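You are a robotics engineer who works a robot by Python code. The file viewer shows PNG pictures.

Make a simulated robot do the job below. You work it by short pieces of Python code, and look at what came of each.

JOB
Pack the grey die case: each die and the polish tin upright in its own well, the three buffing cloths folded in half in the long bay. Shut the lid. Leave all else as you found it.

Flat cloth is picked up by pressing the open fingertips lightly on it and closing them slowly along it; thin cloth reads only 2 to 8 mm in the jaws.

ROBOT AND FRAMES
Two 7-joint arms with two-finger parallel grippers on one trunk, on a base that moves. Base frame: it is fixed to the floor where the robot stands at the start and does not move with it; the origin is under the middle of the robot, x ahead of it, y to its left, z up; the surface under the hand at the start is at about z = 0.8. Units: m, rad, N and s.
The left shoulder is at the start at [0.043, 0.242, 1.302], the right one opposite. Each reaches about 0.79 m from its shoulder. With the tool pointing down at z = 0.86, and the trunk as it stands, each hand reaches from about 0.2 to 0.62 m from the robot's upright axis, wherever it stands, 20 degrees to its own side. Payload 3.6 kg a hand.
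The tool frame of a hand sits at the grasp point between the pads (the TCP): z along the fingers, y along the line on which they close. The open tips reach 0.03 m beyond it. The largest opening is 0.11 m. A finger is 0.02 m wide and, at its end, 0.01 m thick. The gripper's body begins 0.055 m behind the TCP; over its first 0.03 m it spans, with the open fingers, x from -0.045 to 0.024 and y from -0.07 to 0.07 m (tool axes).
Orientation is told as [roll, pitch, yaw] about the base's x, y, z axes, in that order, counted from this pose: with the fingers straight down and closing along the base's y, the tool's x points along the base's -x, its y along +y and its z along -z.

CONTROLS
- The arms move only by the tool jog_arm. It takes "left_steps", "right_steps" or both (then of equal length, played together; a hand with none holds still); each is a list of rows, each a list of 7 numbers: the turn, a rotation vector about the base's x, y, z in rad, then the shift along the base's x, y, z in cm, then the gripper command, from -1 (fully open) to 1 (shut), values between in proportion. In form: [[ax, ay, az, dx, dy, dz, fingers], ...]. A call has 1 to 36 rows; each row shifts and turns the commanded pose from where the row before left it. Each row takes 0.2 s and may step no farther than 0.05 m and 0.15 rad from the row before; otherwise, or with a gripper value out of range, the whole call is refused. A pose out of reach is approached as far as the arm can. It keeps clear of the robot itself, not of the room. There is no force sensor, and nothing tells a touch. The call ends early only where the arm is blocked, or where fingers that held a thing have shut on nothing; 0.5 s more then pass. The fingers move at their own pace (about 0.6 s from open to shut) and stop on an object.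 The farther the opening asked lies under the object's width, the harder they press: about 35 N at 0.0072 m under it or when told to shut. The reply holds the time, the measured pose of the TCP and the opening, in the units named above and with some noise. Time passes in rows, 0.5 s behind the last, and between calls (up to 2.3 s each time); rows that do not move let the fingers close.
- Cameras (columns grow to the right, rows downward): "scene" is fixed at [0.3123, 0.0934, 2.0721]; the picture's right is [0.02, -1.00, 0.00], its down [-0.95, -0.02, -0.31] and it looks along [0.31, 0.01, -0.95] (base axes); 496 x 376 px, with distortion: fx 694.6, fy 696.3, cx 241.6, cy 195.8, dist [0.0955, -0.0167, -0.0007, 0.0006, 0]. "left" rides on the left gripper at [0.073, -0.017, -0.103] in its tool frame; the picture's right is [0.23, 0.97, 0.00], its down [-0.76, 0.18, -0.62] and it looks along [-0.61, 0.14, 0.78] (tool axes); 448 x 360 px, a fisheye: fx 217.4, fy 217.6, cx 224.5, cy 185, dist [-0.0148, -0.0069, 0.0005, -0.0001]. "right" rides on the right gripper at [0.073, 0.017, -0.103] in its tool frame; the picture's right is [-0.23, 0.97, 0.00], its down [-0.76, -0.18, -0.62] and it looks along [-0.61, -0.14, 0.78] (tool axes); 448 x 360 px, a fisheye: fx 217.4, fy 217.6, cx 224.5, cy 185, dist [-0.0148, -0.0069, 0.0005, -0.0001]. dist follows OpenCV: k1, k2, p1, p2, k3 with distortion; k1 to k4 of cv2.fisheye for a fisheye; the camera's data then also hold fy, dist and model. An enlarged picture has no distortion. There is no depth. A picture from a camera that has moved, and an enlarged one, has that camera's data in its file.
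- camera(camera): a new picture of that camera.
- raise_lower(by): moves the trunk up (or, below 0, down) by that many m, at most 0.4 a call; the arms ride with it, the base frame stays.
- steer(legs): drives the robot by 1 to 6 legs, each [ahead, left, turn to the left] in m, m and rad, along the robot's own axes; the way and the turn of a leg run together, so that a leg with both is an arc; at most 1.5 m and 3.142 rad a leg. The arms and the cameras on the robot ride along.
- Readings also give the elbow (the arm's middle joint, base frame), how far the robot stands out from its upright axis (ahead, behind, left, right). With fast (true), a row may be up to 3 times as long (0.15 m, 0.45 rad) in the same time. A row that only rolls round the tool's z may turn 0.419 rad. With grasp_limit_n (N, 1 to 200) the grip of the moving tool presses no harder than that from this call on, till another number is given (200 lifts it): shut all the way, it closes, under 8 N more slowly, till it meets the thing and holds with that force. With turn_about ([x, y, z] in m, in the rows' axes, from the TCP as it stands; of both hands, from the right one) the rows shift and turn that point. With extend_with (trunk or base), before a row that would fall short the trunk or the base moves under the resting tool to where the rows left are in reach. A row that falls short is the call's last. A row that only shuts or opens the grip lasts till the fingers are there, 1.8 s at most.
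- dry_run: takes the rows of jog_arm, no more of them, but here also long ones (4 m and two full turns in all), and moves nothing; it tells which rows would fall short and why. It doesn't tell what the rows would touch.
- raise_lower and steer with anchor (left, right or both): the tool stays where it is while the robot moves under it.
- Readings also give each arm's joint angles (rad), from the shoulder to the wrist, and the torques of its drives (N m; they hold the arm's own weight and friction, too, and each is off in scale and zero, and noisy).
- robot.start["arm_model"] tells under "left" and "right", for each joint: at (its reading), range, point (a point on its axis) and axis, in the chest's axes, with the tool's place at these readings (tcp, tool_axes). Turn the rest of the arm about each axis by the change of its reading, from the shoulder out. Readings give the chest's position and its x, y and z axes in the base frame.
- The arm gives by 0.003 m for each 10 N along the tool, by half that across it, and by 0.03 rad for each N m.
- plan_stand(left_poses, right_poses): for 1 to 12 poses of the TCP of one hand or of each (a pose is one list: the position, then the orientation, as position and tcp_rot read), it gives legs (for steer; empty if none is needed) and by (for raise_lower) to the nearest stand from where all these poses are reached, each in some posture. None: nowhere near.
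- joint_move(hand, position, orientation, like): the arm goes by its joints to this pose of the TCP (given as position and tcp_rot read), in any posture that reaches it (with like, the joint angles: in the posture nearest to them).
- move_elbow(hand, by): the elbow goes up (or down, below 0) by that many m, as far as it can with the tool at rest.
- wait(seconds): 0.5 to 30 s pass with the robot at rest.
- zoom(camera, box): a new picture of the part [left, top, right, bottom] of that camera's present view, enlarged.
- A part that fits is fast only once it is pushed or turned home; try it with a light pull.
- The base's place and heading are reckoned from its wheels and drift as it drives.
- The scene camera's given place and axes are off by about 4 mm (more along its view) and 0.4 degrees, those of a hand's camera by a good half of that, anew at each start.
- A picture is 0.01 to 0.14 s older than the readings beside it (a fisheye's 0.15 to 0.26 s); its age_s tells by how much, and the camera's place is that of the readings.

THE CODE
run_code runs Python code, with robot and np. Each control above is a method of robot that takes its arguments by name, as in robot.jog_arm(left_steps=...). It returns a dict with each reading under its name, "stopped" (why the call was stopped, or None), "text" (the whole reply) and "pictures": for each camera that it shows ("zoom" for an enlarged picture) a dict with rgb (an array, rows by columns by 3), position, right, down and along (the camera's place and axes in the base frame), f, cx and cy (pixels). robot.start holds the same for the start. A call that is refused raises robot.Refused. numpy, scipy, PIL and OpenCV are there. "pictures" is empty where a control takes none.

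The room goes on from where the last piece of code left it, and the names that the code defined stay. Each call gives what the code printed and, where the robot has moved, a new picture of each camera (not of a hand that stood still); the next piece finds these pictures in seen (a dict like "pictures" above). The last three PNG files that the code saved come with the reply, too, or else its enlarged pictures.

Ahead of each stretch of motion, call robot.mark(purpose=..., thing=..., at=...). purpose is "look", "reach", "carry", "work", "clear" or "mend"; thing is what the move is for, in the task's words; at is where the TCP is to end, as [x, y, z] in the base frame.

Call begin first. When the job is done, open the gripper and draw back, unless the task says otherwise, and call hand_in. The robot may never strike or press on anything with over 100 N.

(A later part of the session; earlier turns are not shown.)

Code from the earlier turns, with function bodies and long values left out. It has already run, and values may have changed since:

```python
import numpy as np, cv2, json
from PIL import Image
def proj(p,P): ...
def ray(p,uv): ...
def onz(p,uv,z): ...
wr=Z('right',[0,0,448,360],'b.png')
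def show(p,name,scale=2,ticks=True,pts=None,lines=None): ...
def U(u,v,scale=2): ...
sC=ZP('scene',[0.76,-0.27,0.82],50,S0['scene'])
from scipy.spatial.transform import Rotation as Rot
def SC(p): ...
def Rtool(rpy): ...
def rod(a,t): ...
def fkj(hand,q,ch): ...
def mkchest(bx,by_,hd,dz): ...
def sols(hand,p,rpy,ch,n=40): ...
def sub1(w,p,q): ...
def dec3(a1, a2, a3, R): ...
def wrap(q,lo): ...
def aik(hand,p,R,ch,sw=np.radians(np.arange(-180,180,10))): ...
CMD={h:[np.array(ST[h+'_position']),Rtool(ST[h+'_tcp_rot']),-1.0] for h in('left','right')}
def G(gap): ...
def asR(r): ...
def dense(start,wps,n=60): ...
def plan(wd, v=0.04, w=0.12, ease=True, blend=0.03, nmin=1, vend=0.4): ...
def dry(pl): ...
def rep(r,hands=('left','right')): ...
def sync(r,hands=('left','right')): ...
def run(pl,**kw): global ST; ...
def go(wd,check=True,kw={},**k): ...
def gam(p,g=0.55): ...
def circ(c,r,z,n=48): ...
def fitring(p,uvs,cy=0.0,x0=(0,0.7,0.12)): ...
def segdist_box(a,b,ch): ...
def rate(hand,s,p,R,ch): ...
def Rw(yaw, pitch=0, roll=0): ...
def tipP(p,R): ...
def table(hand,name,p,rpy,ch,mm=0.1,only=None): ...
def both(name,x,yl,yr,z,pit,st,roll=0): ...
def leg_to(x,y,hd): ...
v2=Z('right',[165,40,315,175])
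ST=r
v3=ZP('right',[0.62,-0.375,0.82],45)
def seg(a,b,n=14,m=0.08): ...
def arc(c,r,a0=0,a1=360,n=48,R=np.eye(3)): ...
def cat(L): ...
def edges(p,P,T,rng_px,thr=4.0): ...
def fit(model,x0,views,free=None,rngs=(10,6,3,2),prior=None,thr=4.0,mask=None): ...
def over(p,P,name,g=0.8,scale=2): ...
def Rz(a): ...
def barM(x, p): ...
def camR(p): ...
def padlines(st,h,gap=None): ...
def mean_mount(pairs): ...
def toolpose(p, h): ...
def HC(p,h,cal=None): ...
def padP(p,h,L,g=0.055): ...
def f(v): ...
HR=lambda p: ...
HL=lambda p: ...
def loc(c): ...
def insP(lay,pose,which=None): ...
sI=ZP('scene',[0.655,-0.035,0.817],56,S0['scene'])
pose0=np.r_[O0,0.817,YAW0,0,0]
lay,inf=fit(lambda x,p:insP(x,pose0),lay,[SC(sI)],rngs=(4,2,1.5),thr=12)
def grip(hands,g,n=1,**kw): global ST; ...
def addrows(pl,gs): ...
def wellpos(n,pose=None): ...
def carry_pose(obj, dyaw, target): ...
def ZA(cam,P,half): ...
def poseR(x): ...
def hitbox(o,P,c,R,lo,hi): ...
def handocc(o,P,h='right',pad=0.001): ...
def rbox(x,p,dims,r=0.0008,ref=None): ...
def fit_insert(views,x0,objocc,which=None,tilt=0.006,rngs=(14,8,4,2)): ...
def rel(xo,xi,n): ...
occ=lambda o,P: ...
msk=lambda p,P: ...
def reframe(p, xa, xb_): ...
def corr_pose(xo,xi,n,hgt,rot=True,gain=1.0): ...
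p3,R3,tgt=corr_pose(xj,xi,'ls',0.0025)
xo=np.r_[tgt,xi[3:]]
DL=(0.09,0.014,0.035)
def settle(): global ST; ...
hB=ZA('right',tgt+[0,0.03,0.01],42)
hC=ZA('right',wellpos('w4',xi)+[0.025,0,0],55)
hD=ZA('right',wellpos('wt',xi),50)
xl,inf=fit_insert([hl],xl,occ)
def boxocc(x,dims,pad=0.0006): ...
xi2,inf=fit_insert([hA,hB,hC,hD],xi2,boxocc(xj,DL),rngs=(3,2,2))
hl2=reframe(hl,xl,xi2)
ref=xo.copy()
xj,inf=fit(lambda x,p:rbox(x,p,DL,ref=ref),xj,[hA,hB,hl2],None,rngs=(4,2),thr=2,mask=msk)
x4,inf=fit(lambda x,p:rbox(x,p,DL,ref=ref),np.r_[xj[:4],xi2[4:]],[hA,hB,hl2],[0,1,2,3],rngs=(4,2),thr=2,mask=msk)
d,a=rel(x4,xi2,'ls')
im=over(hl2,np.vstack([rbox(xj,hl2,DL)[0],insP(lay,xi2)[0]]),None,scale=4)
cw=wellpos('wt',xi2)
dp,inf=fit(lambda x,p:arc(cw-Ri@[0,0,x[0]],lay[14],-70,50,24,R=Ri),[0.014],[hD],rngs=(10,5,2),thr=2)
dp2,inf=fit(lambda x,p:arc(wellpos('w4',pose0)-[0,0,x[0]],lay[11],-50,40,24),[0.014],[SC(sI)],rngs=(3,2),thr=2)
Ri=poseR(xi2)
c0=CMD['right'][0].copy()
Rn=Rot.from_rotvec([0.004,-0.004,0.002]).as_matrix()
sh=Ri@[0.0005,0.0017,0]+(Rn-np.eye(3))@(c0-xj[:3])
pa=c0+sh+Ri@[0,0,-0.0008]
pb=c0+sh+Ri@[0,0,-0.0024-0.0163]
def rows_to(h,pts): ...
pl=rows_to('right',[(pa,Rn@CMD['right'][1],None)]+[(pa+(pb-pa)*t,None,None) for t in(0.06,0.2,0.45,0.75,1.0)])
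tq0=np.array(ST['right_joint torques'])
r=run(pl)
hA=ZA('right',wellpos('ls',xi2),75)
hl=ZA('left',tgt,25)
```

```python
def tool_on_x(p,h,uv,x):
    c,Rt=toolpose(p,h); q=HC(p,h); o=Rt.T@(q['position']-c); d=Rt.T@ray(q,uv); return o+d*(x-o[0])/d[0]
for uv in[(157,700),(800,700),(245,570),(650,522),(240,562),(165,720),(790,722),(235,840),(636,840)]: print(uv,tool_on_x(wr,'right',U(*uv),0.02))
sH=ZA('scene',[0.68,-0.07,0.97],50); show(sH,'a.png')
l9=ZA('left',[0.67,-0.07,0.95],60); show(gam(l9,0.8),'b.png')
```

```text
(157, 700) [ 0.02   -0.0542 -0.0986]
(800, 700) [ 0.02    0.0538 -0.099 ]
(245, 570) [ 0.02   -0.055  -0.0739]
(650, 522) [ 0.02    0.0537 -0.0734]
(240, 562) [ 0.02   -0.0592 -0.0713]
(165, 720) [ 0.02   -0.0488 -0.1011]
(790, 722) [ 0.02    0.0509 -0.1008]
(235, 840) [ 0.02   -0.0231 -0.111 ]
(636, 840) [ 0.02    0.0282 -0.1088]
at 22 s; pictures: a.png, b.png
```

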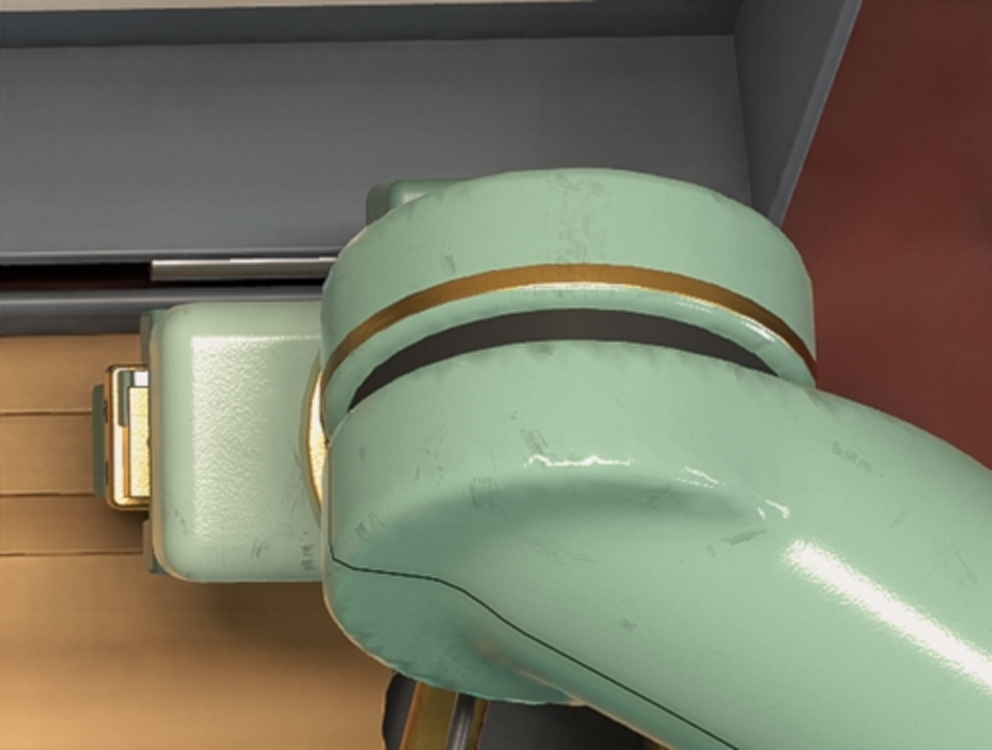

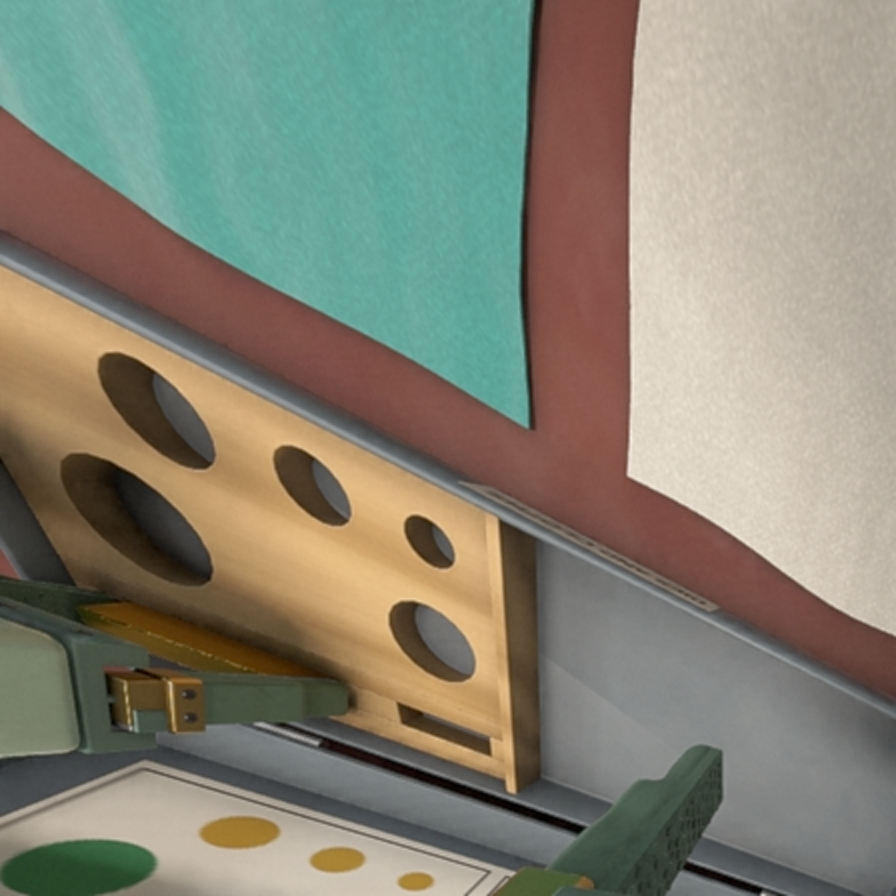

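```python
def cylsil(c,R,r,z0,z1,o,n=8):
    ol=R.T@(o-c); dd=np.hypot(ol[0],ol[1]); a0=np.arctan2(ol[1],ol[0]); da=np.arccos(min(1,r/dd)); L=[]
    for s in(1,-1):
        u=np.array([np.cos(a0+s*da),np.sin(a0+s*da),0])*r; L.append(seg(c+R@(u+[0,0,z0]),c+R@(u+[0,0,z1]),n,0.12))
    return L,np.degrees(a0),np.degrees(da)
def dieM(x,p,parts='bsSct'):  # x,y,z,(yaw),tx,ty,r,hb,rs,hc,H
    c=np.array(x[:3]);R=poseR(x); r,hb,rs,hc,H=x[6:11]; o=p['position']; L=[]
    s1,a0,da=cylsil(c,R,r,0.001,hb,o); s2,_,db=cylsil(c,R,rs,hc+.004,H-.001,o)
    if 'b' in parts: L.append(arc(c+R@[0,0,0.0003],r-0.0002,a0-da+8,a0+da-8,24,R))
    if 's' in parts: L+=s1
    if 'S' in parts: L+=s2
    if 'c' in parts: L.append(arc(c+R@[0,0,hb],r,a0-100,a0+100,28,R))
    if 't' in parts: L.append(arc(c+R@[0,0,H-0.0003],rs-0.0004,a0+110,a0+250,12,R))
    return cat(L)
def tinM(x,p,parts='bst'):
    c=np.array(x[:3]);R=poseR(x); r,H=x[6:8]; o=p['position']; s1,a0,da=cylsil(c,R,r,0.002,H-.002,o,12); L=[]
    if 'b' in parts: L.append(arc(c+R@[0,0,0.0004],r-0.0004,a0-da+8,a0+da-8,24,R))
    if 's' in parts: L+=s1
    if 't' in parts: L.append(arc(c+R@[0,0,H-.0004],r-.0004,a0+100,a0+260,24,R))
    return cat(L)
V2=HR(v2); DIE={}
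for nm,uv,r in [('d4',(758,241),0.0205),('d1',(540,363),0.01),('d3',(549,677),0.017),('d2',(589,826),0.0135)]:
    c=onz(V2,U(*uv),0.838); x0=np.r_[c[:2],0.798,0,0,0,r,0.017,0.008,0.023,0.040]
    x,inf=fit(dieM,x0,[V2],[0,1,7,10],rngs=(6,4,2),thr=2); DIE[nm]=x; print(nm,x,inf)
c=onz(V2,U(293,598),0.838)
TIN,inf=fit(tinM,np.r_[c[:2],0.798,0,0,0,0.025,0.04],[V2,HR(v3)],[0,1,6,7],rngs=(10,6,4,2),thr=2); print('tin',TIN,inf)
DS=(0.05,0.014,0.035); c=onz(V2,U(636,739),0.833); x0=np.r_[c[:2],0.798,0.195,0,0]
SB,inf=fit(lambda x,p:rbox(x,p,DS,ref=x0),x0,[V2],[0,1,3],rngs=(6,4,2),thr=2); print('sb',SB,inf)
over(V2,np.vstack([dieM(DIE[n],V2)[0] for n in DIE]+[tinM(TIN,V2)[0],rbox(SB,V2,DS)[0]]),'a.png')
x,inf=fit(dieM,np.r_[0.7165,-0.269,0.8,0,0,0,0.017,0.017,0.008,0.023,0.04],[SC(sC)],[0,1,6,7,8,10],rngs=(8,4,2),thr=2); print('d3 scene',x,inf); over(SC(sC),dieM(x,SC(sC))[0],'b.png');
```

```text
d4 [ 0.5649 -0.2258  0.798   0.      0.      0.      0.0205  0.0192  0.008   0.023   0.0423] {'n': 80, 'inl': 76, 'rms': 0.25}
d1 [ 0.592  -0.2815  0.798   0.      0.      0.      0.01    0.0193  0.008   0.023   0.0423] {'n': 80, 'inl': 78, 'rms': 0.21}
d3 [ 0.7157 -0.2653  0.798   0.      0.      0.      0.017   0.019   0.008   0.023   0.0429] {'n': 84, 'inl': 82, 'rms': 0.27}
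d2 [ 0.8118 -0.2363  0.798   0.      0.      0.      0.0135  0.0191  0.008   0.023   0.0426] {'n': 70, 'inl': 66, 'rms': 0.32}
tin [ 0.6708 -0.362   0.798   0.      0.      0.      0.0249  0.0375] {'n': 118, 'inl': 116, 'rms': 0.34}
sb [ 0.7653 -0.2214  0.798   0.204   0.      0.    ] {'n': 66, 'inl': 65, 'rms': 0.32}
d3 scene [ 0.7147 -0.2678  0.8     0.      0.      0.      0.0169  0.0187  0.008   0.023   0.0419] {'n': 81, 'inl': 81, 'rms': 0.23}
at 22 s; pictures: a.png, b.png
```

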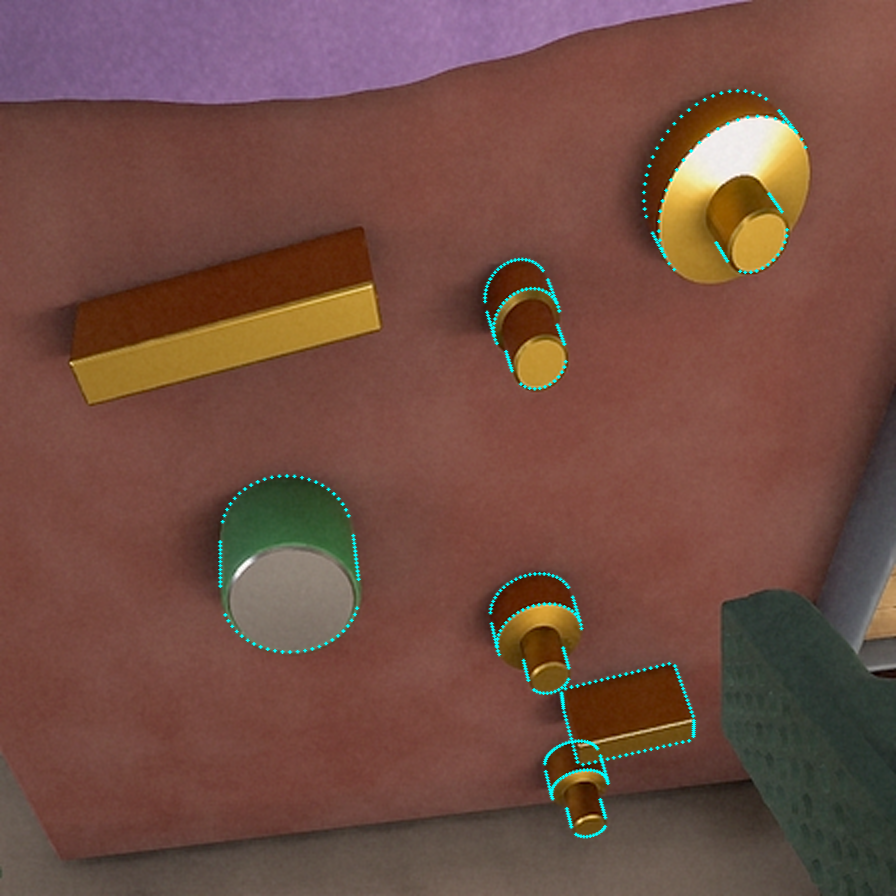

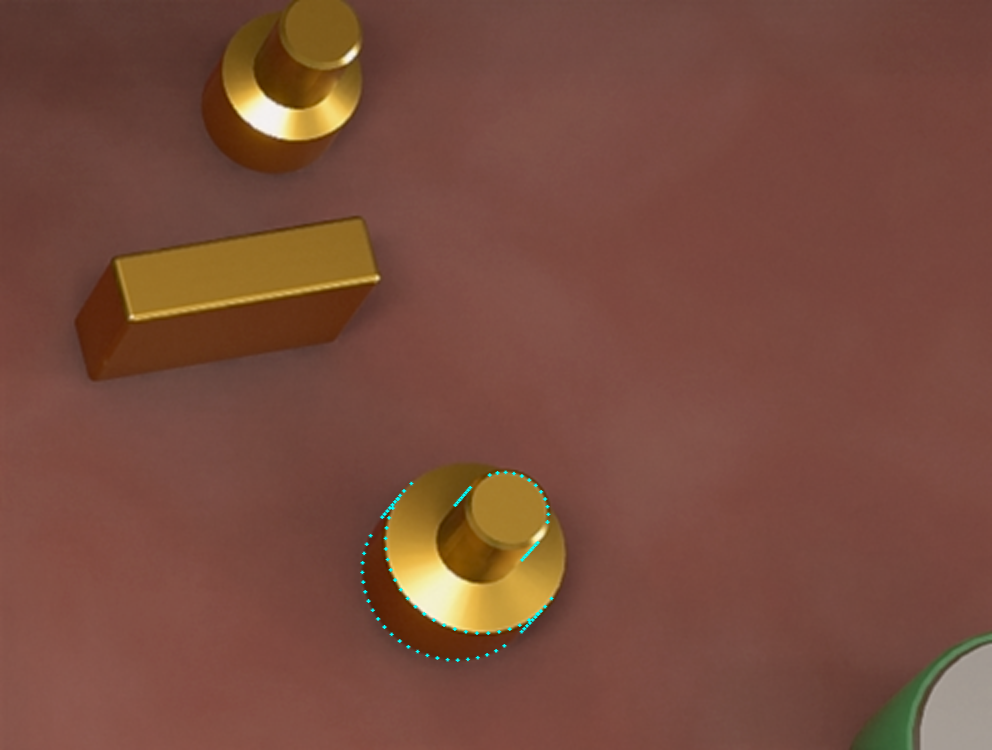

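```python
def boxpts(lo,hi,step=0.01):
    ax=[np.linspace(a,b,max(2,int(np.ceil((b-a)/step))+1)) for a,b in zip(lo,hi)]; g=np.stack(np.meshgrid(*ax,indexing='ij'),-1).reshape(-1,3)
    on=((np.isclose(g,lo))|(np.isclose(g,hi))).any(1); return g[on]
def handpts(h,gap):
    g=gap/2; sy=1 if h=='right' else -1; a=np.linspace(0,2*np.pi,16,endpoint=False)
    cyl=np.vstack([np.stack([r*np.cos(a),r*np.sin(a),0*a+z],1) for z,r in[(-.11,.035),(-.13,.042),(-.15,.045),(-.17,.047),(-.19,.047),(-.21,.045),(-.23,.035)]])
    fing=np.vstack([boxpts([-.01,g,.012],[.01,g+.01,.03],.005),boxpts([-.01,-g-.01,.012],[.01,-g,.03],.005),boxpts([-.011,g,-.055],[.011,g+.015,.012]),boxpts([-.011,-g-.015,-.055],[.011,-g,.012])])
    return dict(fing=fing,body=np.vstack([boxpts([-.024,-.058,-.105],[.024,.058,-.055]),boxpts([-.045,-.025,-.105],[-.024,.025,-.06]),cyl,boxpts([.056,sy*.017-.018,-.128],[.098,sy*.017+.018,-.088]),boxpts([.03,-.008,-.135],[.075,.02*sy+.001,-.115]) if sy>0 else boxpts([.03,-.02,-.135],[.075,.008,-.115])]))
def sdbox(P,c,R,lo,hi):
    q=(P-c)@R; d=np.maximum(np.array(lo)-q,q-np.array(hi)); return np.linalg.norm(np.maximum(d,0),axis=1)+np.minimum(d.max(1),0)
def sdcyl(P,c,r,H):
    d=np.stack([np.hypot(P[:,0]-c[0],P[:,1]-c[1])-r,np.maximum(c[2]-P[:,2],P[:,2]-c[2]-H)],1); return np.linalg.norm(np.maximum(d,0),axis=1)+np.minimum(d.max(1),0)
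CR=Rz(0.035); HINGE=np.array([0.742,-0.144,0.836])   # right end of the hinge line
LIDA=np.radians(98)
def lidR(a): return CR@rod(np.array([0,1.,0]),a)      # lid axes: -x from hinge to front when shut, z its depth
ENV={'lid':lambda P:sdbox(P,HINGE,lidR(LIDA),[-.18,0,0],[0,.525,.056]),
 'back':lambda P:0.842-0.035*(P[:,1]+0.236)-P[:,0],'wall':lambda P:0.388+0.03*(P[:,0]-0.23)-P[:,1],
 'table':lambda P:np.where(P[:,0]>0.2,P[:,2]-0.799,1),
 'case':lambda P:np.min([sdbox(P,HINGE,CR,[-.18,0,-.04],[-.176,.525,-.002]),sdbox(P,HINGE,CR,[-.008,0,-.04],[-.003,.525,-.002]),sdbox(P,HINGE,CR,[-.18,0,-.04],[-.003,.004,-.002]),sdbox(P,HINGE,CR,[-.18,.521,-.04],[-.003,.525,-.002]),sdbox(P,HINGE,CR,[-.18,.217,-.04],[-.003,.223,-.004])],0),
 'insert':lambda P:sdbox(P,HINGE,CR,[-.18,0,-.04],[-.003,.22,-.016])}
OBJ={n:('die',DIE[n][:3].copy(),DIE[n][6]) for n in DIE}; OBJ['tin']=('tin',TIN[:3].copy(),.025); OBJ['sb']=('bar',SB[:3].copy(),(SB[3],.05)); OBJ['lb']=('bar',wellpos('ls',xi2)-[0,0,.018],(0.035,.09))
def sdobj(P,o):
    k,c,r=o
    if k=='die': return np.minimum(sdcyl(P,c,r,.021),sdcyl(P,c,.008,.0425))
    if k=='tin': return sdcyl(P,c,r,.038)
    return sdbox(P,c,Rz(r[0]),[-.007,-r[1]/2,0],[.007,r[1]/2,.035])
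def clear(pl,skip=(),held=None,show_=0.02):
    out={}
    for h in pl:
        P,Q,Gs=pl[h]['P'],pl[h]['Q'],pl[h]['G']
        for i in range(len(P)-1):
            for t in(0.34,0.67,1.0):
                p=P[i]+(P[i+1]-P[i])*t; R=Q[i+1] if t>.5 else Q[i]; gap=(1-Gs[i+1])*0.055
                if held is not None: gap=ST[h+'_finger_gap']
                hp=handpts(h,gap)
                if held is not None and len(held): hp['held']=held
                for part,pts in hp.items():
                    W=pts@R.T+p
                    for n,fn in list(ENV.items())+[(n,lambda X,o=o:sdobj(X,o)) for n,o in OBJ.items()]:
                        if n in skip: continue
                        d=fn(W).min(); k=(h[0],part,n)
                        if k not in out or d<out[k][0]: out[k]=(d,i)
    print('clearance mm (row):',{'/'.join(k):(round(v[0]*1000,1),v[1]) for k,v in out.items() if v[0]<show_})
INS=xi2.copy()
def release(g):
    robot.mark(purpose='clear',thing=THING,at=(CMD['right'][0]+[0,0,0.04]).round(4).tolist()); return grip('right',G(g))
THING='long bar die'; release(0.097)
R=Rtool([0,-0.38,0.2]); pg=tipP(SB[:3]+[0.002,0,0.024],R); ph=pg-R[:,2]*0.035; c0=CMD['right'][0]
pl=plan({'right':[(c0+[-0.005,0,0.04],None,None),([0.715,-0.2,0.905],R,G(0.08)),(ph,R,G(0.075))]},blend=0.015)
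print(dry(pl)); clear(pl); print(pl['right']['P'].round(3))
```

```text
t 22.2 stopped None base [0.1207, -0.099, 0.258] chest [0.152, -0.0913, 1.2632] out [0.6, 0.31, 0.32, 0.36]
  right [0.7007, -0.0722, 0.855] [-0.012, -0.314, 0.035] gap 0.0965 q [0.876, 0.213, -0.962, 1.196, 0.979, -1.693, 1.492] elb [0.4669, -0.302, 1.055] | cmd err mm [0.1 0.  0.2]
every row is in reach
clearance mm (row): {'r/fing/lid': (17.3, 5), 'r/fing/case': (10.4, 0), 'r/fing/insert': (9.2, 0), 'r/fing/lb': (2.4, 0)}
[[ 0.701 -0.072  0.855]
 [ 0.698 -0.072  0.874]
 [ 0.698 -0.089  0.896]
 [ 0.704 -0.127  0.899]
 [ 0.71  -0.165  0.902]
 [ 0.718 -0.201  0.902]
 [ 0.734 -0.217  0.89 ]
 [ 0.744 -0.226  0.882]]
at 22 s; pictures: scene, right
```

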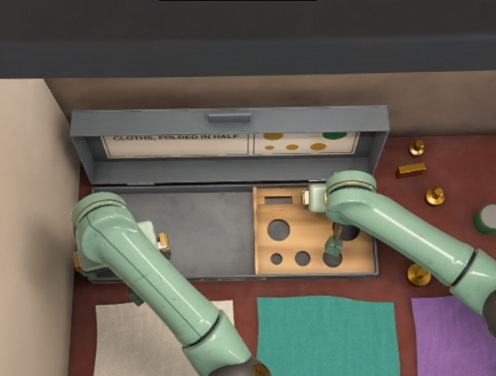

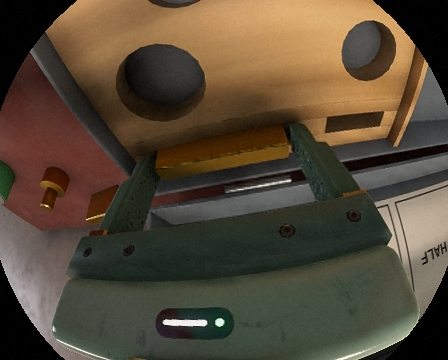

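```python
pl=plan({'right':[(c0+[-0.005,0,0.06],None,None),([0.715,-0.2,0.91],R,G(0.08)),(ph,R,G(0.075))]},blend=0.01)
print(dry(pl)); clear(pl); print(pl['right']['P'].round(3))
THING='short bar die'; robot.mark(purpose='reach',thing=THING,at=pg.round(4).tolist())
r=run(pl); settle()
v=ZA('right',SB[:3]+[0,0,0.017],50); x0=SB.copy()
mo=lambda p,P: ~(handocc(p['position'],P)|hitbox(p['position'],P,DIE['d3'][:3],np.eye(3),[-.02,-.02,0],[.02,.02,.022])|hitbox(p['position'],P,DIE['d3'][:3],np.eye(3),[-.011,-.011,0],[.011,.011,.045]))
x,inf=fit(lambda x,p:rbox(x,p,DS,ref=x0),x0,[v],[0,1,2,3],rngs=(24,14,8,4,2),thr=2,mask=mo); print(x,inf)
x1,inf=fit(lambda x,p:rbox(x,p,DS,ref=x0),np.r_[x[:2],0.7985,x[3:]],[v],[0,1,3],rngs=(8,4,2),thr=2,mask=mo); print(x1,inf)
over(v,rbox(x,v,DS)[0],'a.png');
```

```text
every row is in reach
clearance mm (row): {'r/fing/lid': (18.5, 6), 'r/fing/case': (10.4, 0), 'r/fing/insert': (8.8, 0), 'r/fing/lb': (2.4, 0)}
[[ 0.701 -0.072  0.855]
 [ 0.699 -0.072  0.873]
 [ 0.696 -0.073  0.908]
 [ 0.7   -0.102  0.914]
 [ 0.705 -0.137  0.912]
 [ 0.711 -0.173  0.911]
 [ 0.72  -0.204  0.905]
 [ 0.735 -0.218  0.891]
 [ 0.744 -0.226  0.882]]
t 25.0 stopped None base [0.1207, -0.0991, 0.258] chest [0.152, -0.0914, 1.2631] out [0.6, 0.31, 0.32, 0.48]
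  right [0.7437, -0.226, 0.8816] [-0.002, -0.377, 0.201] gap 0.0766 q [0.771, 0.597, -0.784, 1.421, 1.1, -1.545, 1.051] elb [0.453, -0.4261, 1.0661] | cmd err mm [ 0.   0.2 -0.8]
[ 0.7701 -0.2204  0.7973  0.2022  0.      0.    ] {'n': 56, 'inl': 54, 'rms': 0.31}
[ 0.769  -0.2206  0.7985  0.1981  0.      0.    ] {'n': 38, 'inl': 38, 'rms': 0.42}
at 26 s; pictures: scene, right, a.png
```

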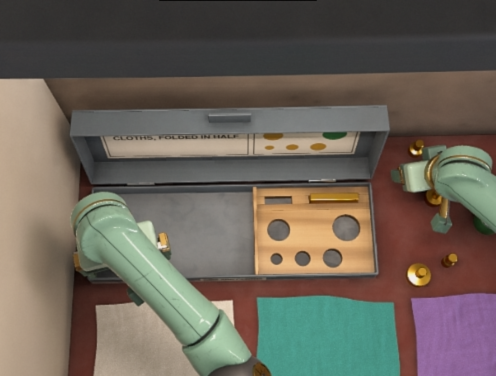

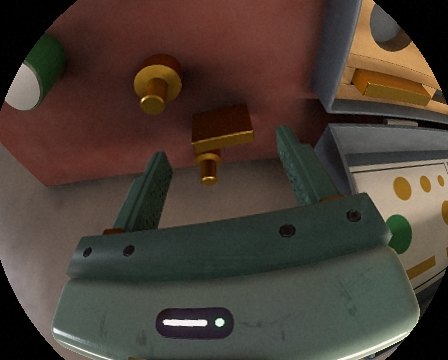

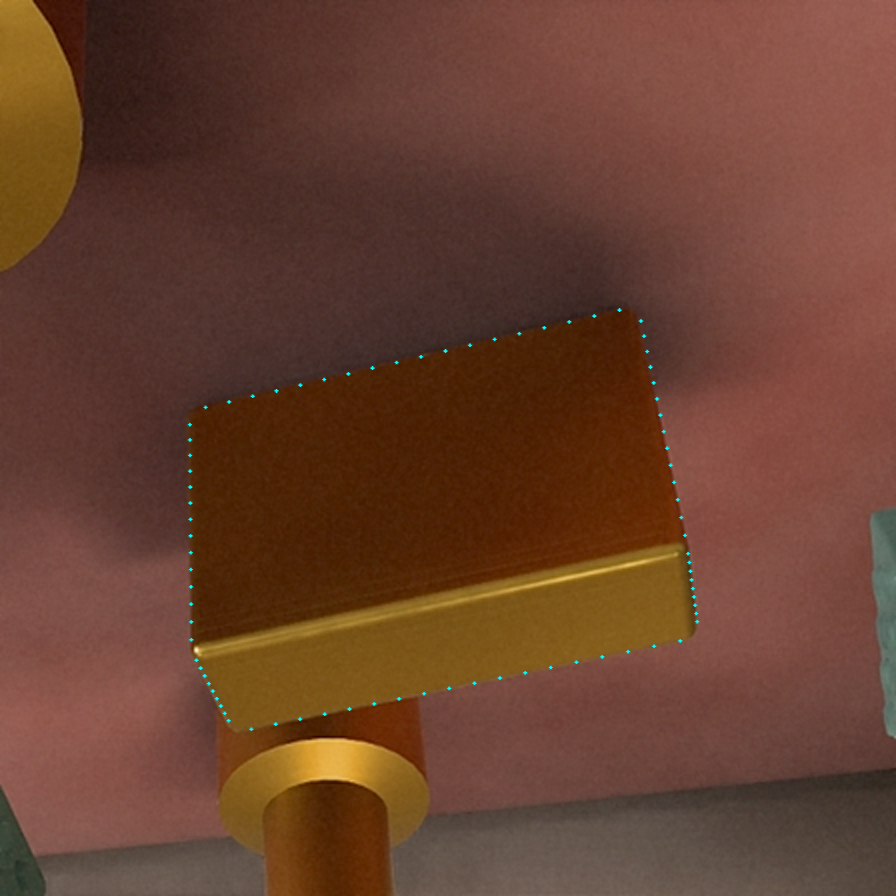

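```python
SB=x.copy(); OBJ['sb']=('bar',SB[:3].copy(),(SB[3],.05))
R=Rtool([0.001,-0.382,0.201]); pg=tipP(SB[:3]+Rz(.2)@[0.002,0,0.0245]+[0,0,0.0007],R)
pl=addrows(plan({'right':[(pg,R,None)]},v=0.02),[G(0.055),1.0]); print(dry(pl)); clear(pl,skip=['sb'])
r=run(pl); assert 0.046<r['right_finger_gap']<0.052
def heldpts(c,kind,dims):
    if kind=='bar': W=boxpts([-.007,-dims[0]/2,0],[.007,dims[0]/2,.035],.007)@Rz(dims[1]).T+c
    else: W=np.vstack([circ(c,dims,c[2],16),circ(c,dims,c[2]+.02,16)])
    return (W-CMD['right'][0])@CMD['right'][1]
HP=heldpts(SB[:3],'bar',(.05,SB[3])); del OBJ['sb']
tg=wellpos('ss')+[0,0,0.008]; p2,R2=carry_pose(SB[:3],INS[3]-SB[3],tg); p0=CMD['right'][0].copy()
Rt_=Rot.from_rotvec([-0.005,-0.005,0]).as_matrix(); R2=Rt_@R2; p2=tg+Rt_@(p2-tg)
zt=p0[2]+0.07
pl=plan({'right':[(p0+[0,0,0.03],None,None),([0.70,-0.205,zt],None,None),([p2[0]-0.003,p2[1],zt],R2,None),(p2,R2,None)]},v=0.04,blend=0.012)
print(dry(pl)); clear(pl,held=HP); print((pl['right']['P']).round(3))
```

```text
every row is in reach
clearance mm (row): {'r/fing/table': (19.7, 1), 'r/fing/d2': (17.8, 1)}
t 27.5 stopped None base [0.1207, -0.099, 0.258] chest [0.152, -0.0915, 1.2631] out [0.61, 0.31, 0.32, 0.46]
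  right [0.7607, -0.222, 0.8498] [0.0, -0.379, 0.202] gap 0.0494 q [0.791, 0.525, -0.799, 1.239, 1.031, -1.41, 0.937] elb [0.4581, -0.4042, 1.061] | cmd err mm [-0.4  0.2 -0.6]
every row is in reach
clearance mm (row): {'r/fing/case': (18.3, 10), 'r/fing/d2': (18.5, 0), 'r/held/table': (5.0, 0), 'r/held/case': (15.5, 10), 'r/held/insert': (7.7, 10), 'r/held/d2': (17.2, 0)}
[[ 0.761 -0.222  0.85 ]
 [ 0.761 -0.222  0.87 ]
 [ 0.737 -0.215  0.896]
 [ 0.705 -0.206  0.917]
 [ 0.699 -0.171  0.92 ]
 [ 0.698 -0.132  0.92 ]
 [ 0.697 -0.092  0.92 ]
 [ 0.695 -0.053  0.92 ]
 [ 0.694 -0.013  0.92 ]
 [ 0.693  0.025  0.919]
 [ 0.695  0.031  0.897]
 [ 0.696  0.031  0.881]]
at 28 s; pictures: scene, right
```

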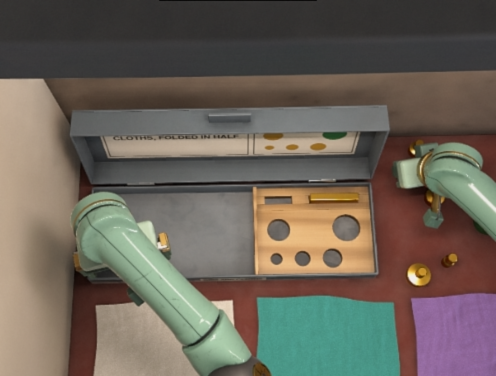

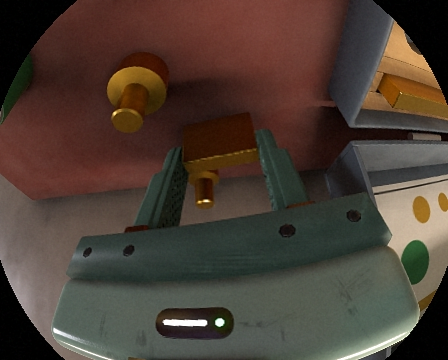

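```python
robot.mark(purpose='carry',thing=THING,at=(p2-[0,0,0.025]).round(4).tolist())
r=run(pl); settle()
def measure(n,xo,model,occf,others,fr=None,rngs=(20,12,6,3,2),useleft=True):
    global XL
    c=np.array(xo[:3])
    vo=ZA('right',c+[-0.003,0,0.012],50 if n not in('w1','w2','w3') else 42)
    vs=[vo]+[ZA('right',wellpos(k),55) for k in others]
    def occ(o,P):
        m=occf(xo,0.003)(o,P)
        for k,ob in OBJ.items():
            rr=[.009,ob[2][1]/2+.002] if ob[0]=='bar' else [ob[2]+.002]*2
            m|=hitbox(o,P,ob[1],CR,[-rr[0],-rr[1],0],[rr[0],rr[1],.045])
        return m
    xi,i1=fit_insert(vs,INS,occ,rngs=rngs)
    x,i2=fit(model,xo,[vo],fr,rngs=rngs,thr=2,mask=msk,prior=lambda y:(y[4:6]-xi[4:6])/0.01*0.5)
    xo=x.copy(); occ0=occf; occf=lambda a,b:occ0(a,0.0006)
    xi,i1=fit_insert(vs,xi,occ,rngs=(4,2))
    d,a=rel(x,xi,n); print('insert',xi,i1,'\nobj',x,i2,'\nrel right',(d*1000).round(2),a)
    over(vo,np.vstack([model(x,vo)[0],insP(lay,xi)[0]]),'a.png')
    if useleft:
        hl=ZA('left',c,25); XL,i3=fit_insert([hl],XL,occ,rngs=(4,2)); hl2=reframe(hl,XL,xi)
        xj,i4=fit(model,x,[vo,hl2],fr,rngs=(4,2),thr=2,mask=msk,prior=lambda y:(y[4:6]-xi[4:6])/0.01*0.5); d,a=rel(xj,xi,n); print('rel both',(d*1000).round(2),a,i3,i4)
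        im=over(hl2,np.vstack([model(xj,hl2)[0],insP(lay,xi)[0]]),None,scale=6); u=(proj(hl2,c)*6).astype(int); Image.fromarray(im[max(0,u[1]-350):u[1]+350,max(0,u[0]-450):u[0]+450]).save('b.png')
        x=xj
    return x,xi
XL=xl.copy()
xo=np.r_[tg,INS[3],-0.005,-0.005]; ref=xo.copy()
xj,xi=measure('ss',xo,lambda x,p:rbox(x,p,DS,ref=ref),lambda x,pad:boxocc(x,DS,pad),['w4','wt'])
```

```text
t 30.3 stopped None base [0.1207, -0.099, 0.258] chest [0.152, -0.0913, 1.2625] out [0.62, 0.31, 0.32, 0.3]
  right [0.6949, 0.0317, 0.8804] [-0.007, -0.391, 0.036] gap 0.0494 q [0.99, -0.068, -1.009, 0.93, 0.846, -1.641, 1.552] elb [0.4652, -0.2111, 1.081] | cmd err mm [-1.   1.  -0.5]
insert [ 0.6499 -0.0318  0.8213  0.0359 -0.0052 -0.0116] {'n': 267, 'inl': 267, 'rms': 0.31} 
obj [ 0.7055  0.031   0.8278  0.0222 -0.0171  0.0512] {'n': 63, 'inl': 61, 'rms': 0.3} 
rel right [-1.13  0.35  6.12] [-0.0116  0.0629 -0.0135]
rel both [-1.19  0.22  6.17] [-0.0156  0.0632 -0.018 ] {'n': 69, 'inl': 69, 'rms': 0.3} {'n': 80, 'inl': 77, 'rms': 0.4}
at 31 s; pictures: scene, right, a.png, b.png
```

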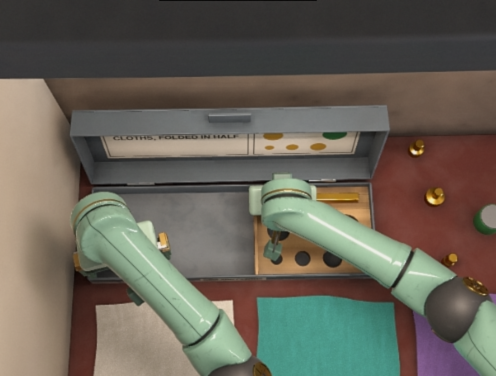

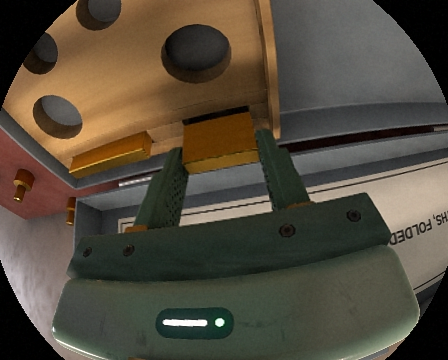

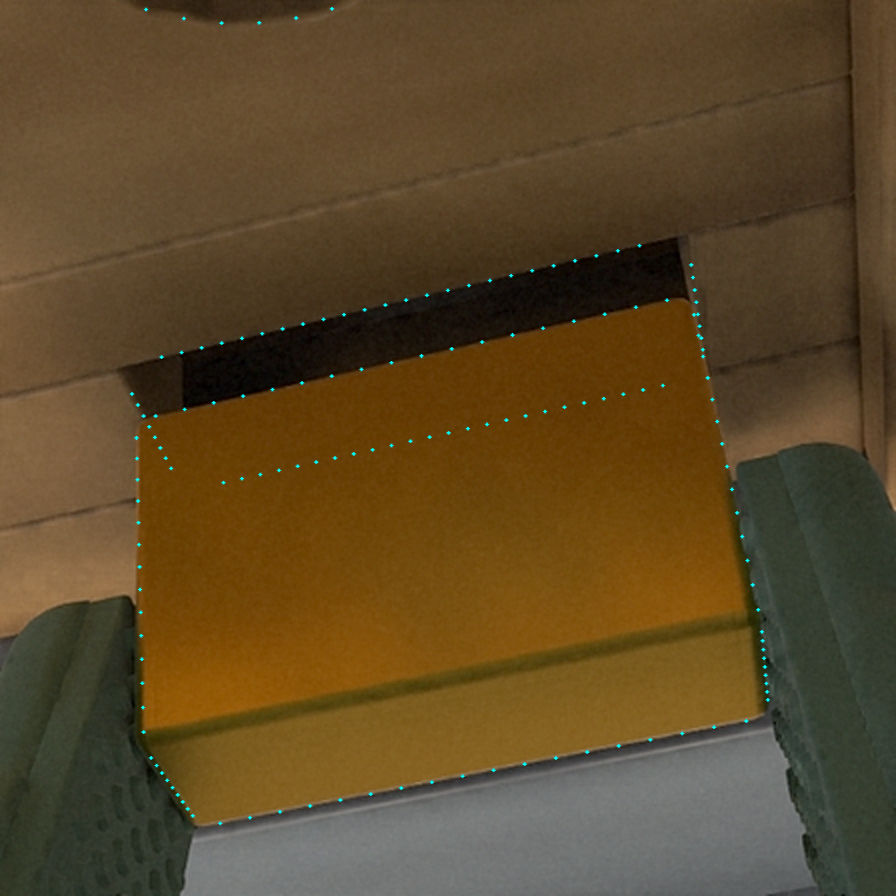

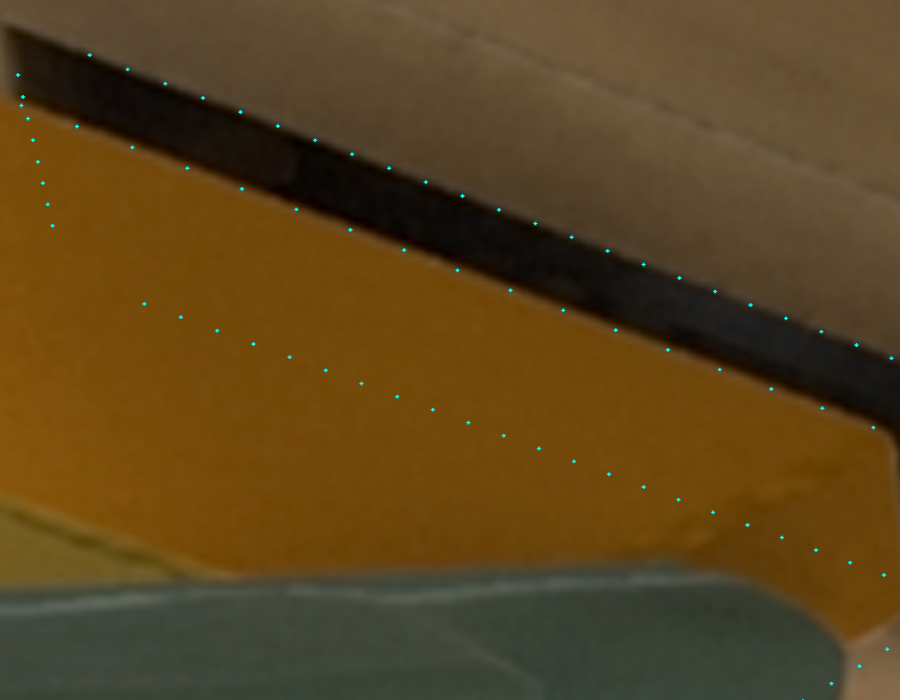

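```python
vo=ZA('right',xj[:3]+[-0.003,0,0.012],50)
hlw=ZA('left',xj[:3]+[-0.02,0,0.01],42); print(hlw['f'])
XL,i3=fit_insert([hlw],XL,boxocc(xj,DS,0.002),rngs=(6,4,2)); hl2=reframe(hlw,XL,xi); print(XL,i3)
def rbox2(x,p):
    dims=(0.05,0.014,x[6]); A=rbox(x,p,dims,ref=ref)
    return A
for fr in([0,1,2,3,4,5],[0,1,2,3,4,5,6],[0,1,2,3,4,6]):
    x0=np.r_[xj,0.035]
    if 5 not in fr: x0[5]=xi[5]
    x,inf=fit(lambda x,p:rbox(x,p,(0.05,0.014,x[6]),ref=ref) if False else (lambda A:(A[0]+np.outer(((A[0]-x[:3])@poseR(x))[:,2]/0.035*(x[6]-0.035),poseR(x)[:,2]),A[1]))(rbox(x,p,DS,ref=ref)),x0,[vo,hl2],fr,rngs=(8,4,2),thr=2,mask=msk); d,a=rel(x,xi,'ss'); print(x,inf,(d*1000).round(2),a)
def wire(x,dims):
    R=poseR(x);V=lambda a,b,h:x[:3]+R@[a*dims[1]/2,b*dims[0]/2,h*dims[2]]
    return cat([seg(V(-1,-1,1),V(-1,1,1),10),seg(V(-1,1,0),V(-1,1,1),8),seg(V(-1,1,1),V(1,1,1),5)])[0]
over(vo,wire(xj,DS),'a.png'); over(hl2,np.vstack([rbox(xj,hl2,DS)[0],wire(xj,DS)]),'b.png');
```

```text
219.6
[ 0.6449 -0.034   0.8211  0.0315 -0.0026  0.0042] {'n': 277, 'inl': 277, 'rms': 0.25}
[ 0.7054  0.0309  0.8279  0.0189 -0.0208  0.052   0.035 ] {'n': 90, 'inl': 86, 'rms': 0.36} [-1.21  0.22  6.24] [-0.0153  0.0638 -0.0168]
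[ 0.7049  0.0309  0.8284  0.021  -0.0188  0.0704  0.0347] {'n': 86, 'inl': 81, 'rms': 0.34} [-1.71  0.28  6.67] [-0.0131  0.0822 -0.0146]
[ 0.7054  0.0313  0.8284  0.0379 -0.0037 -0.0116  0.0356] {'n': 92, 'inl': 90, 'rms': 0.36} [-1.2   0.66  6.7 ] [ 0.0015 -0.      0.002 ]
at 31 s; pictures: a.png, b.png
```

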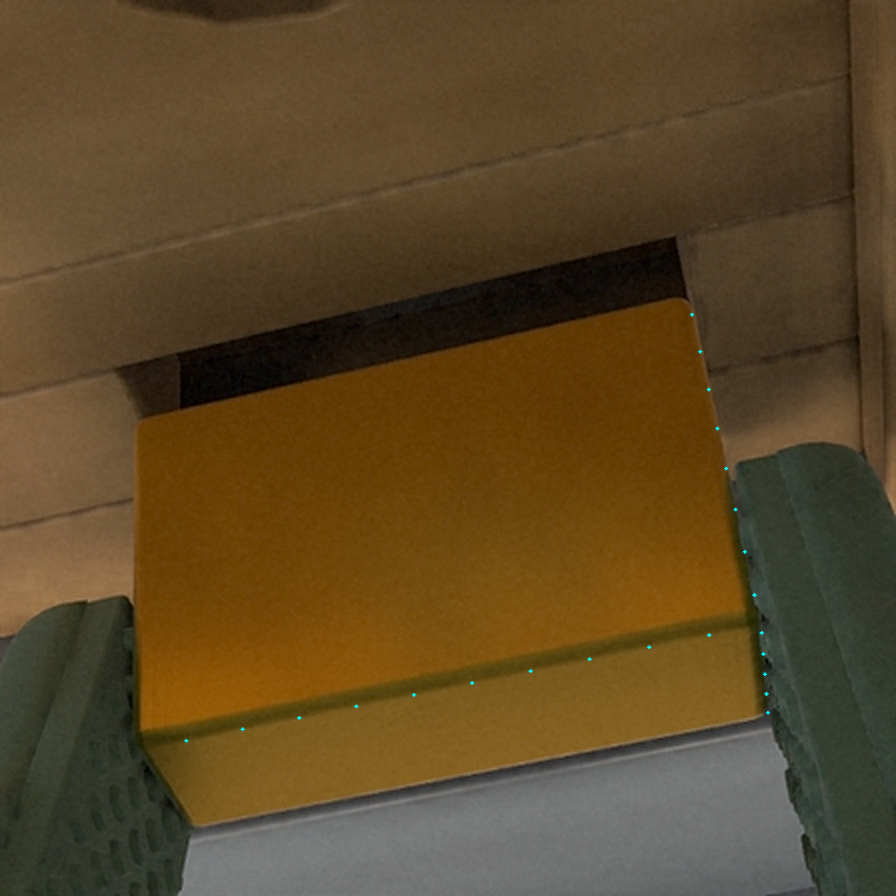

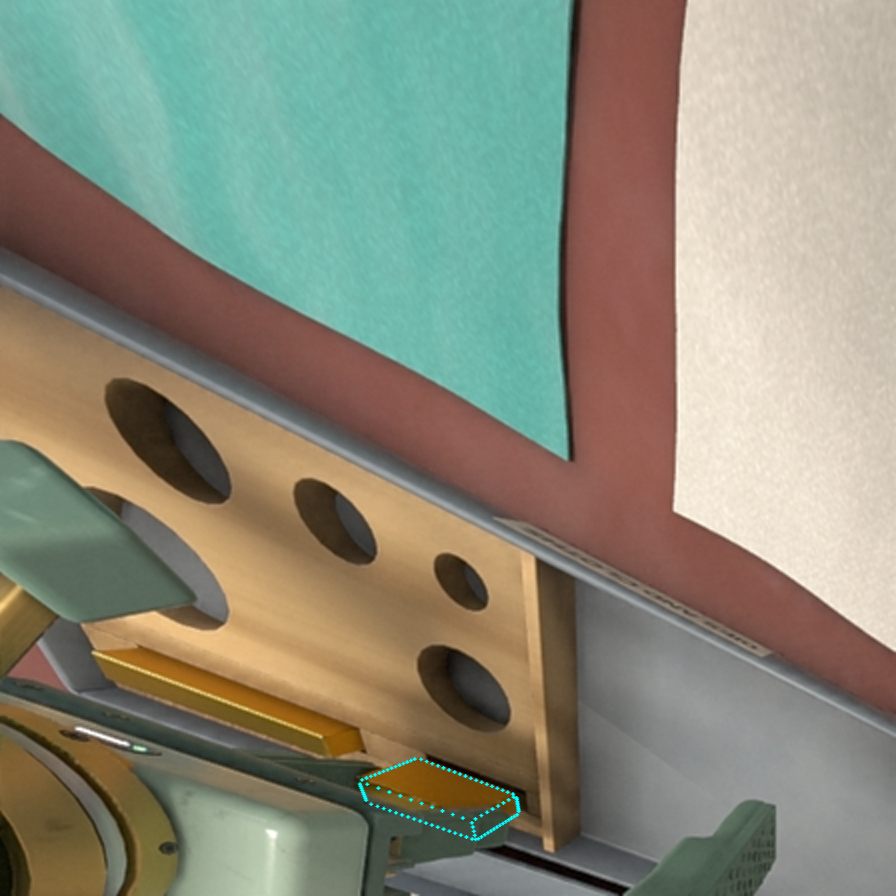

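```python
def insert(d,xi,depth=0.017):
    Ri=poseR(xi); c0=CMD['right'][0].copy(); sh=Ri@[-d[0],-d[1],0]
    pa=c0+sh+Ri@[0,0,-max(0,d[2]-0.003)]; pb=c0+sh+Ri@[0,0,-d[2]-depth]
    pl=rows_to('right',[(c0+(pa-c0)*0.7+sh*0.3,None,None),(pa,None,None)]+[(pa+(pb-pa)*t,None,None) for t in(0.12,0.3,0.55,0.8,1.0)])
    tq0=np.array(ST['right_joint torques']); r=run(pl); print('torque change',(np.array(r['right_joint torques'])-tq0).round(2)); return r
r=insert(np.array([-0.0012,0.0005,0.0066]),xi)
v=ZA('right',wellpos('ss',xi)+[0,0,0.005],55); show(gam(v,0.8),'a.png');
```

```text
t 32.6 stopped None base [0.1207, -0.099, 0.258] chest [0.1522, -0.091, 1.2625] out [0.62, 0.31, 0.33, 0.3]
  right [0.6965, 0.031, 0.8572] [-0.007, -0.391, 0.036] gap 0.0494 q [0.983, -0.089, -1.031, 0.841, 0.805, -1.534, 1.506] elb [0.461, -0.2059, 1.0799] | cmd err mm [-0.9  0.9 -0.1]
torque change [-0.7  -0.9  -0.01  0.08  0.06  0.2  -0.02]
at 33 s; pictures: scene, right, a.png
```

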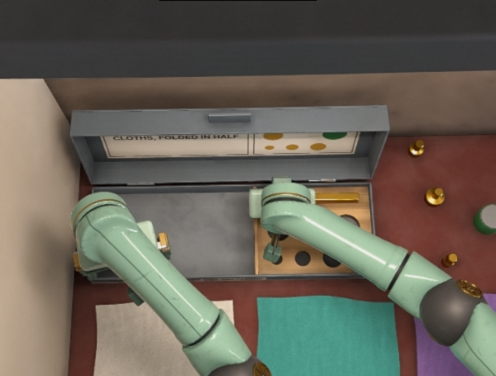

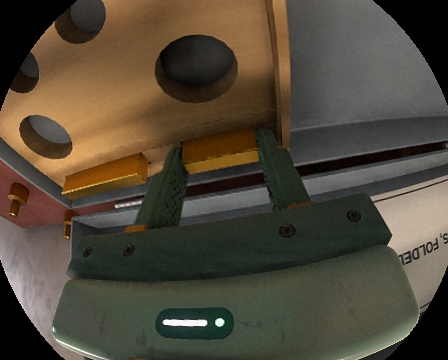

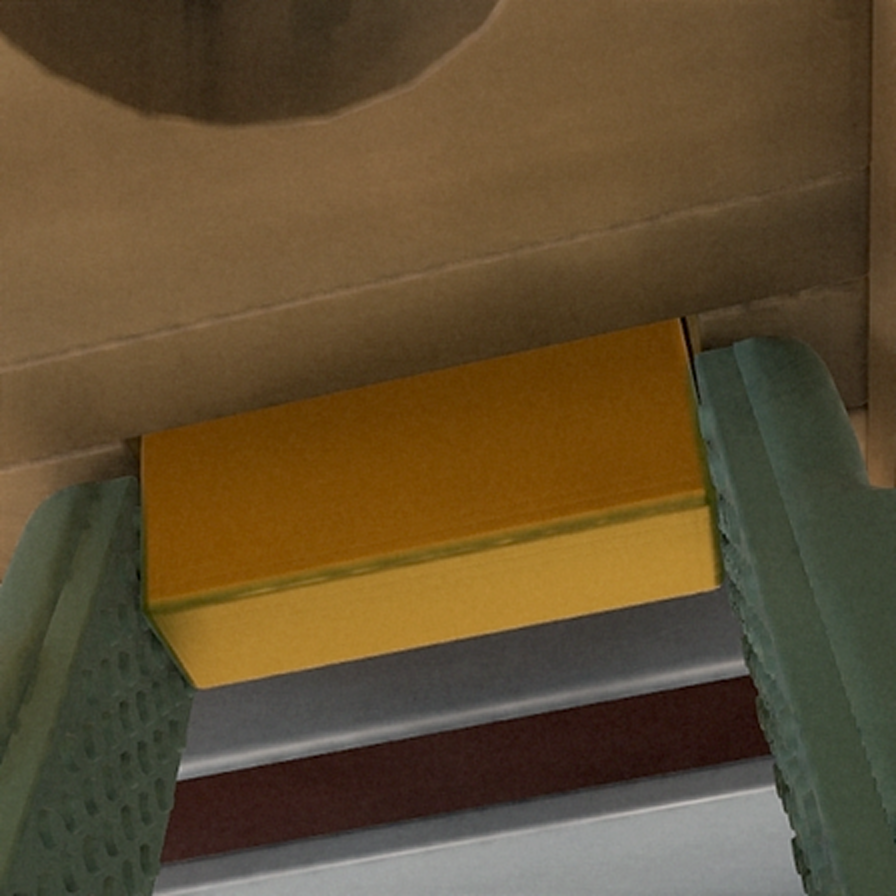

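```python
INS=xi.copy(); OBJ['sb']=('bar',wellpos('ss',xi)-[0,0,.018],(0.035,.05))
release(0.055)
def approach(c,R,tipz,gap,back=0.035,via=None,xoff=0.002):
    pg=tipP(np.array(c)+[xoff,0,tipz],R); ph=pg-R[:,2]*back; c0=CMD['right'][0]; zt=max(c0[2]+0.055,ph[2]+0.02)
    w=[(np.r_[c0[0]-0.004,c0[1],zt],None,None)]+([(np.r_[via,zt],None,None)] if via is not None else [])+[(np.r_[ph[0]-0.008,ph[1]+0.01,zt-0.003],R,G(gap)),(ph,R,G(gap))]
    pl=plan({'right':w},v=0.045,blend=0.012); t=dry(pl); print(t); clear(pl,show_=0.015); assert 'short' not in t
    return pl,pg
R=Rtool([0,-0.2,0.035]); pl,pg=approach(TIN[:3],R,0.023,0.078,back=0.04); print(pl['right']['P'].round(3))
THING='polish tin'; robot.mark(purpose='reach',thing=THING,at=pg.round(4).tolist())
r=run(pl); settle()
v=ZA('right',TIN[:3]+[0,0,0.018],50)
x,inf=fit(tinM,TIN,[v],[0,1,2,7],rngs=(24,14,8,4,2),thr=2,mask=msk); print(x,inf)
over(v,tinM(x,v)[0],'a.png');
```

```text
t 33.4 stopped None base [0.1207, -0.099, 0.258] chest [0.1518, -0.0912, 1.2625] out [0.62, 0.31, 0.33, 0.3]
  right [0.6967, 0.0309, 0.8568] [-0.007, -0.389, 0.036] gap 0.0554 q [0.984, -0.091, -1.031, 0.833, 0.805, -1.531, 1.504] elb [0.4611, -0.2049, 1.0799] | cmd err mm [-0.7  0.8 -0.5]
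every row is in reach
clearance mm (row): {'r/fing/case': (4.2, 0), 'r/fing/insert': (13.0, 0), 'r/fing/sb': (2.1, 0)}
[[ 0.697  0.03   0.857]
 [ 0.696  0.03   0.879]
 [ 0.692  0.02   0.912]
 [ 0.687 -0.024  0.912]
 [ 0.683 -0.067  0.912]
 [ 0.678 -0.111  0.911]
 [ 0.673 -0.154  0.911]
 [ 0.668 -0.198  0.911]
 [ 0.663 -0.241  0.91 ]
 [ 0.658 -0.285  0.91 ]
 [ 0.654 -0.328  0.909]
 [ 0.653 -0.355  0.904]
 [ 0.659 -0.363  0.89 ]]
t 36.3 stopped None base [0.1207, -0.099, 0.258] chest [0.152, -0.0914, 1.2624] out [0.57, 0.31, 0.32, 0.57]
  right [0.6585, -0.3626, 0.8893] [-0.001, -0.195, 0.038] gap 0.0766 q [0.485, 0.969, -0.586, 1.738, 1.396, -1.689, 1.208] elb [0.388, -0.5349, 1.0951] | cmd err mm [-0.4 -0.1 -0.3]
[ 0.6732 -0.3611  0.7973  0.      0.      0.      0.0249  0.0379] {'n': 50, 'inl': 48, 'rms': 0.33}
at 37 s; pictures: scene, right, a.png
```

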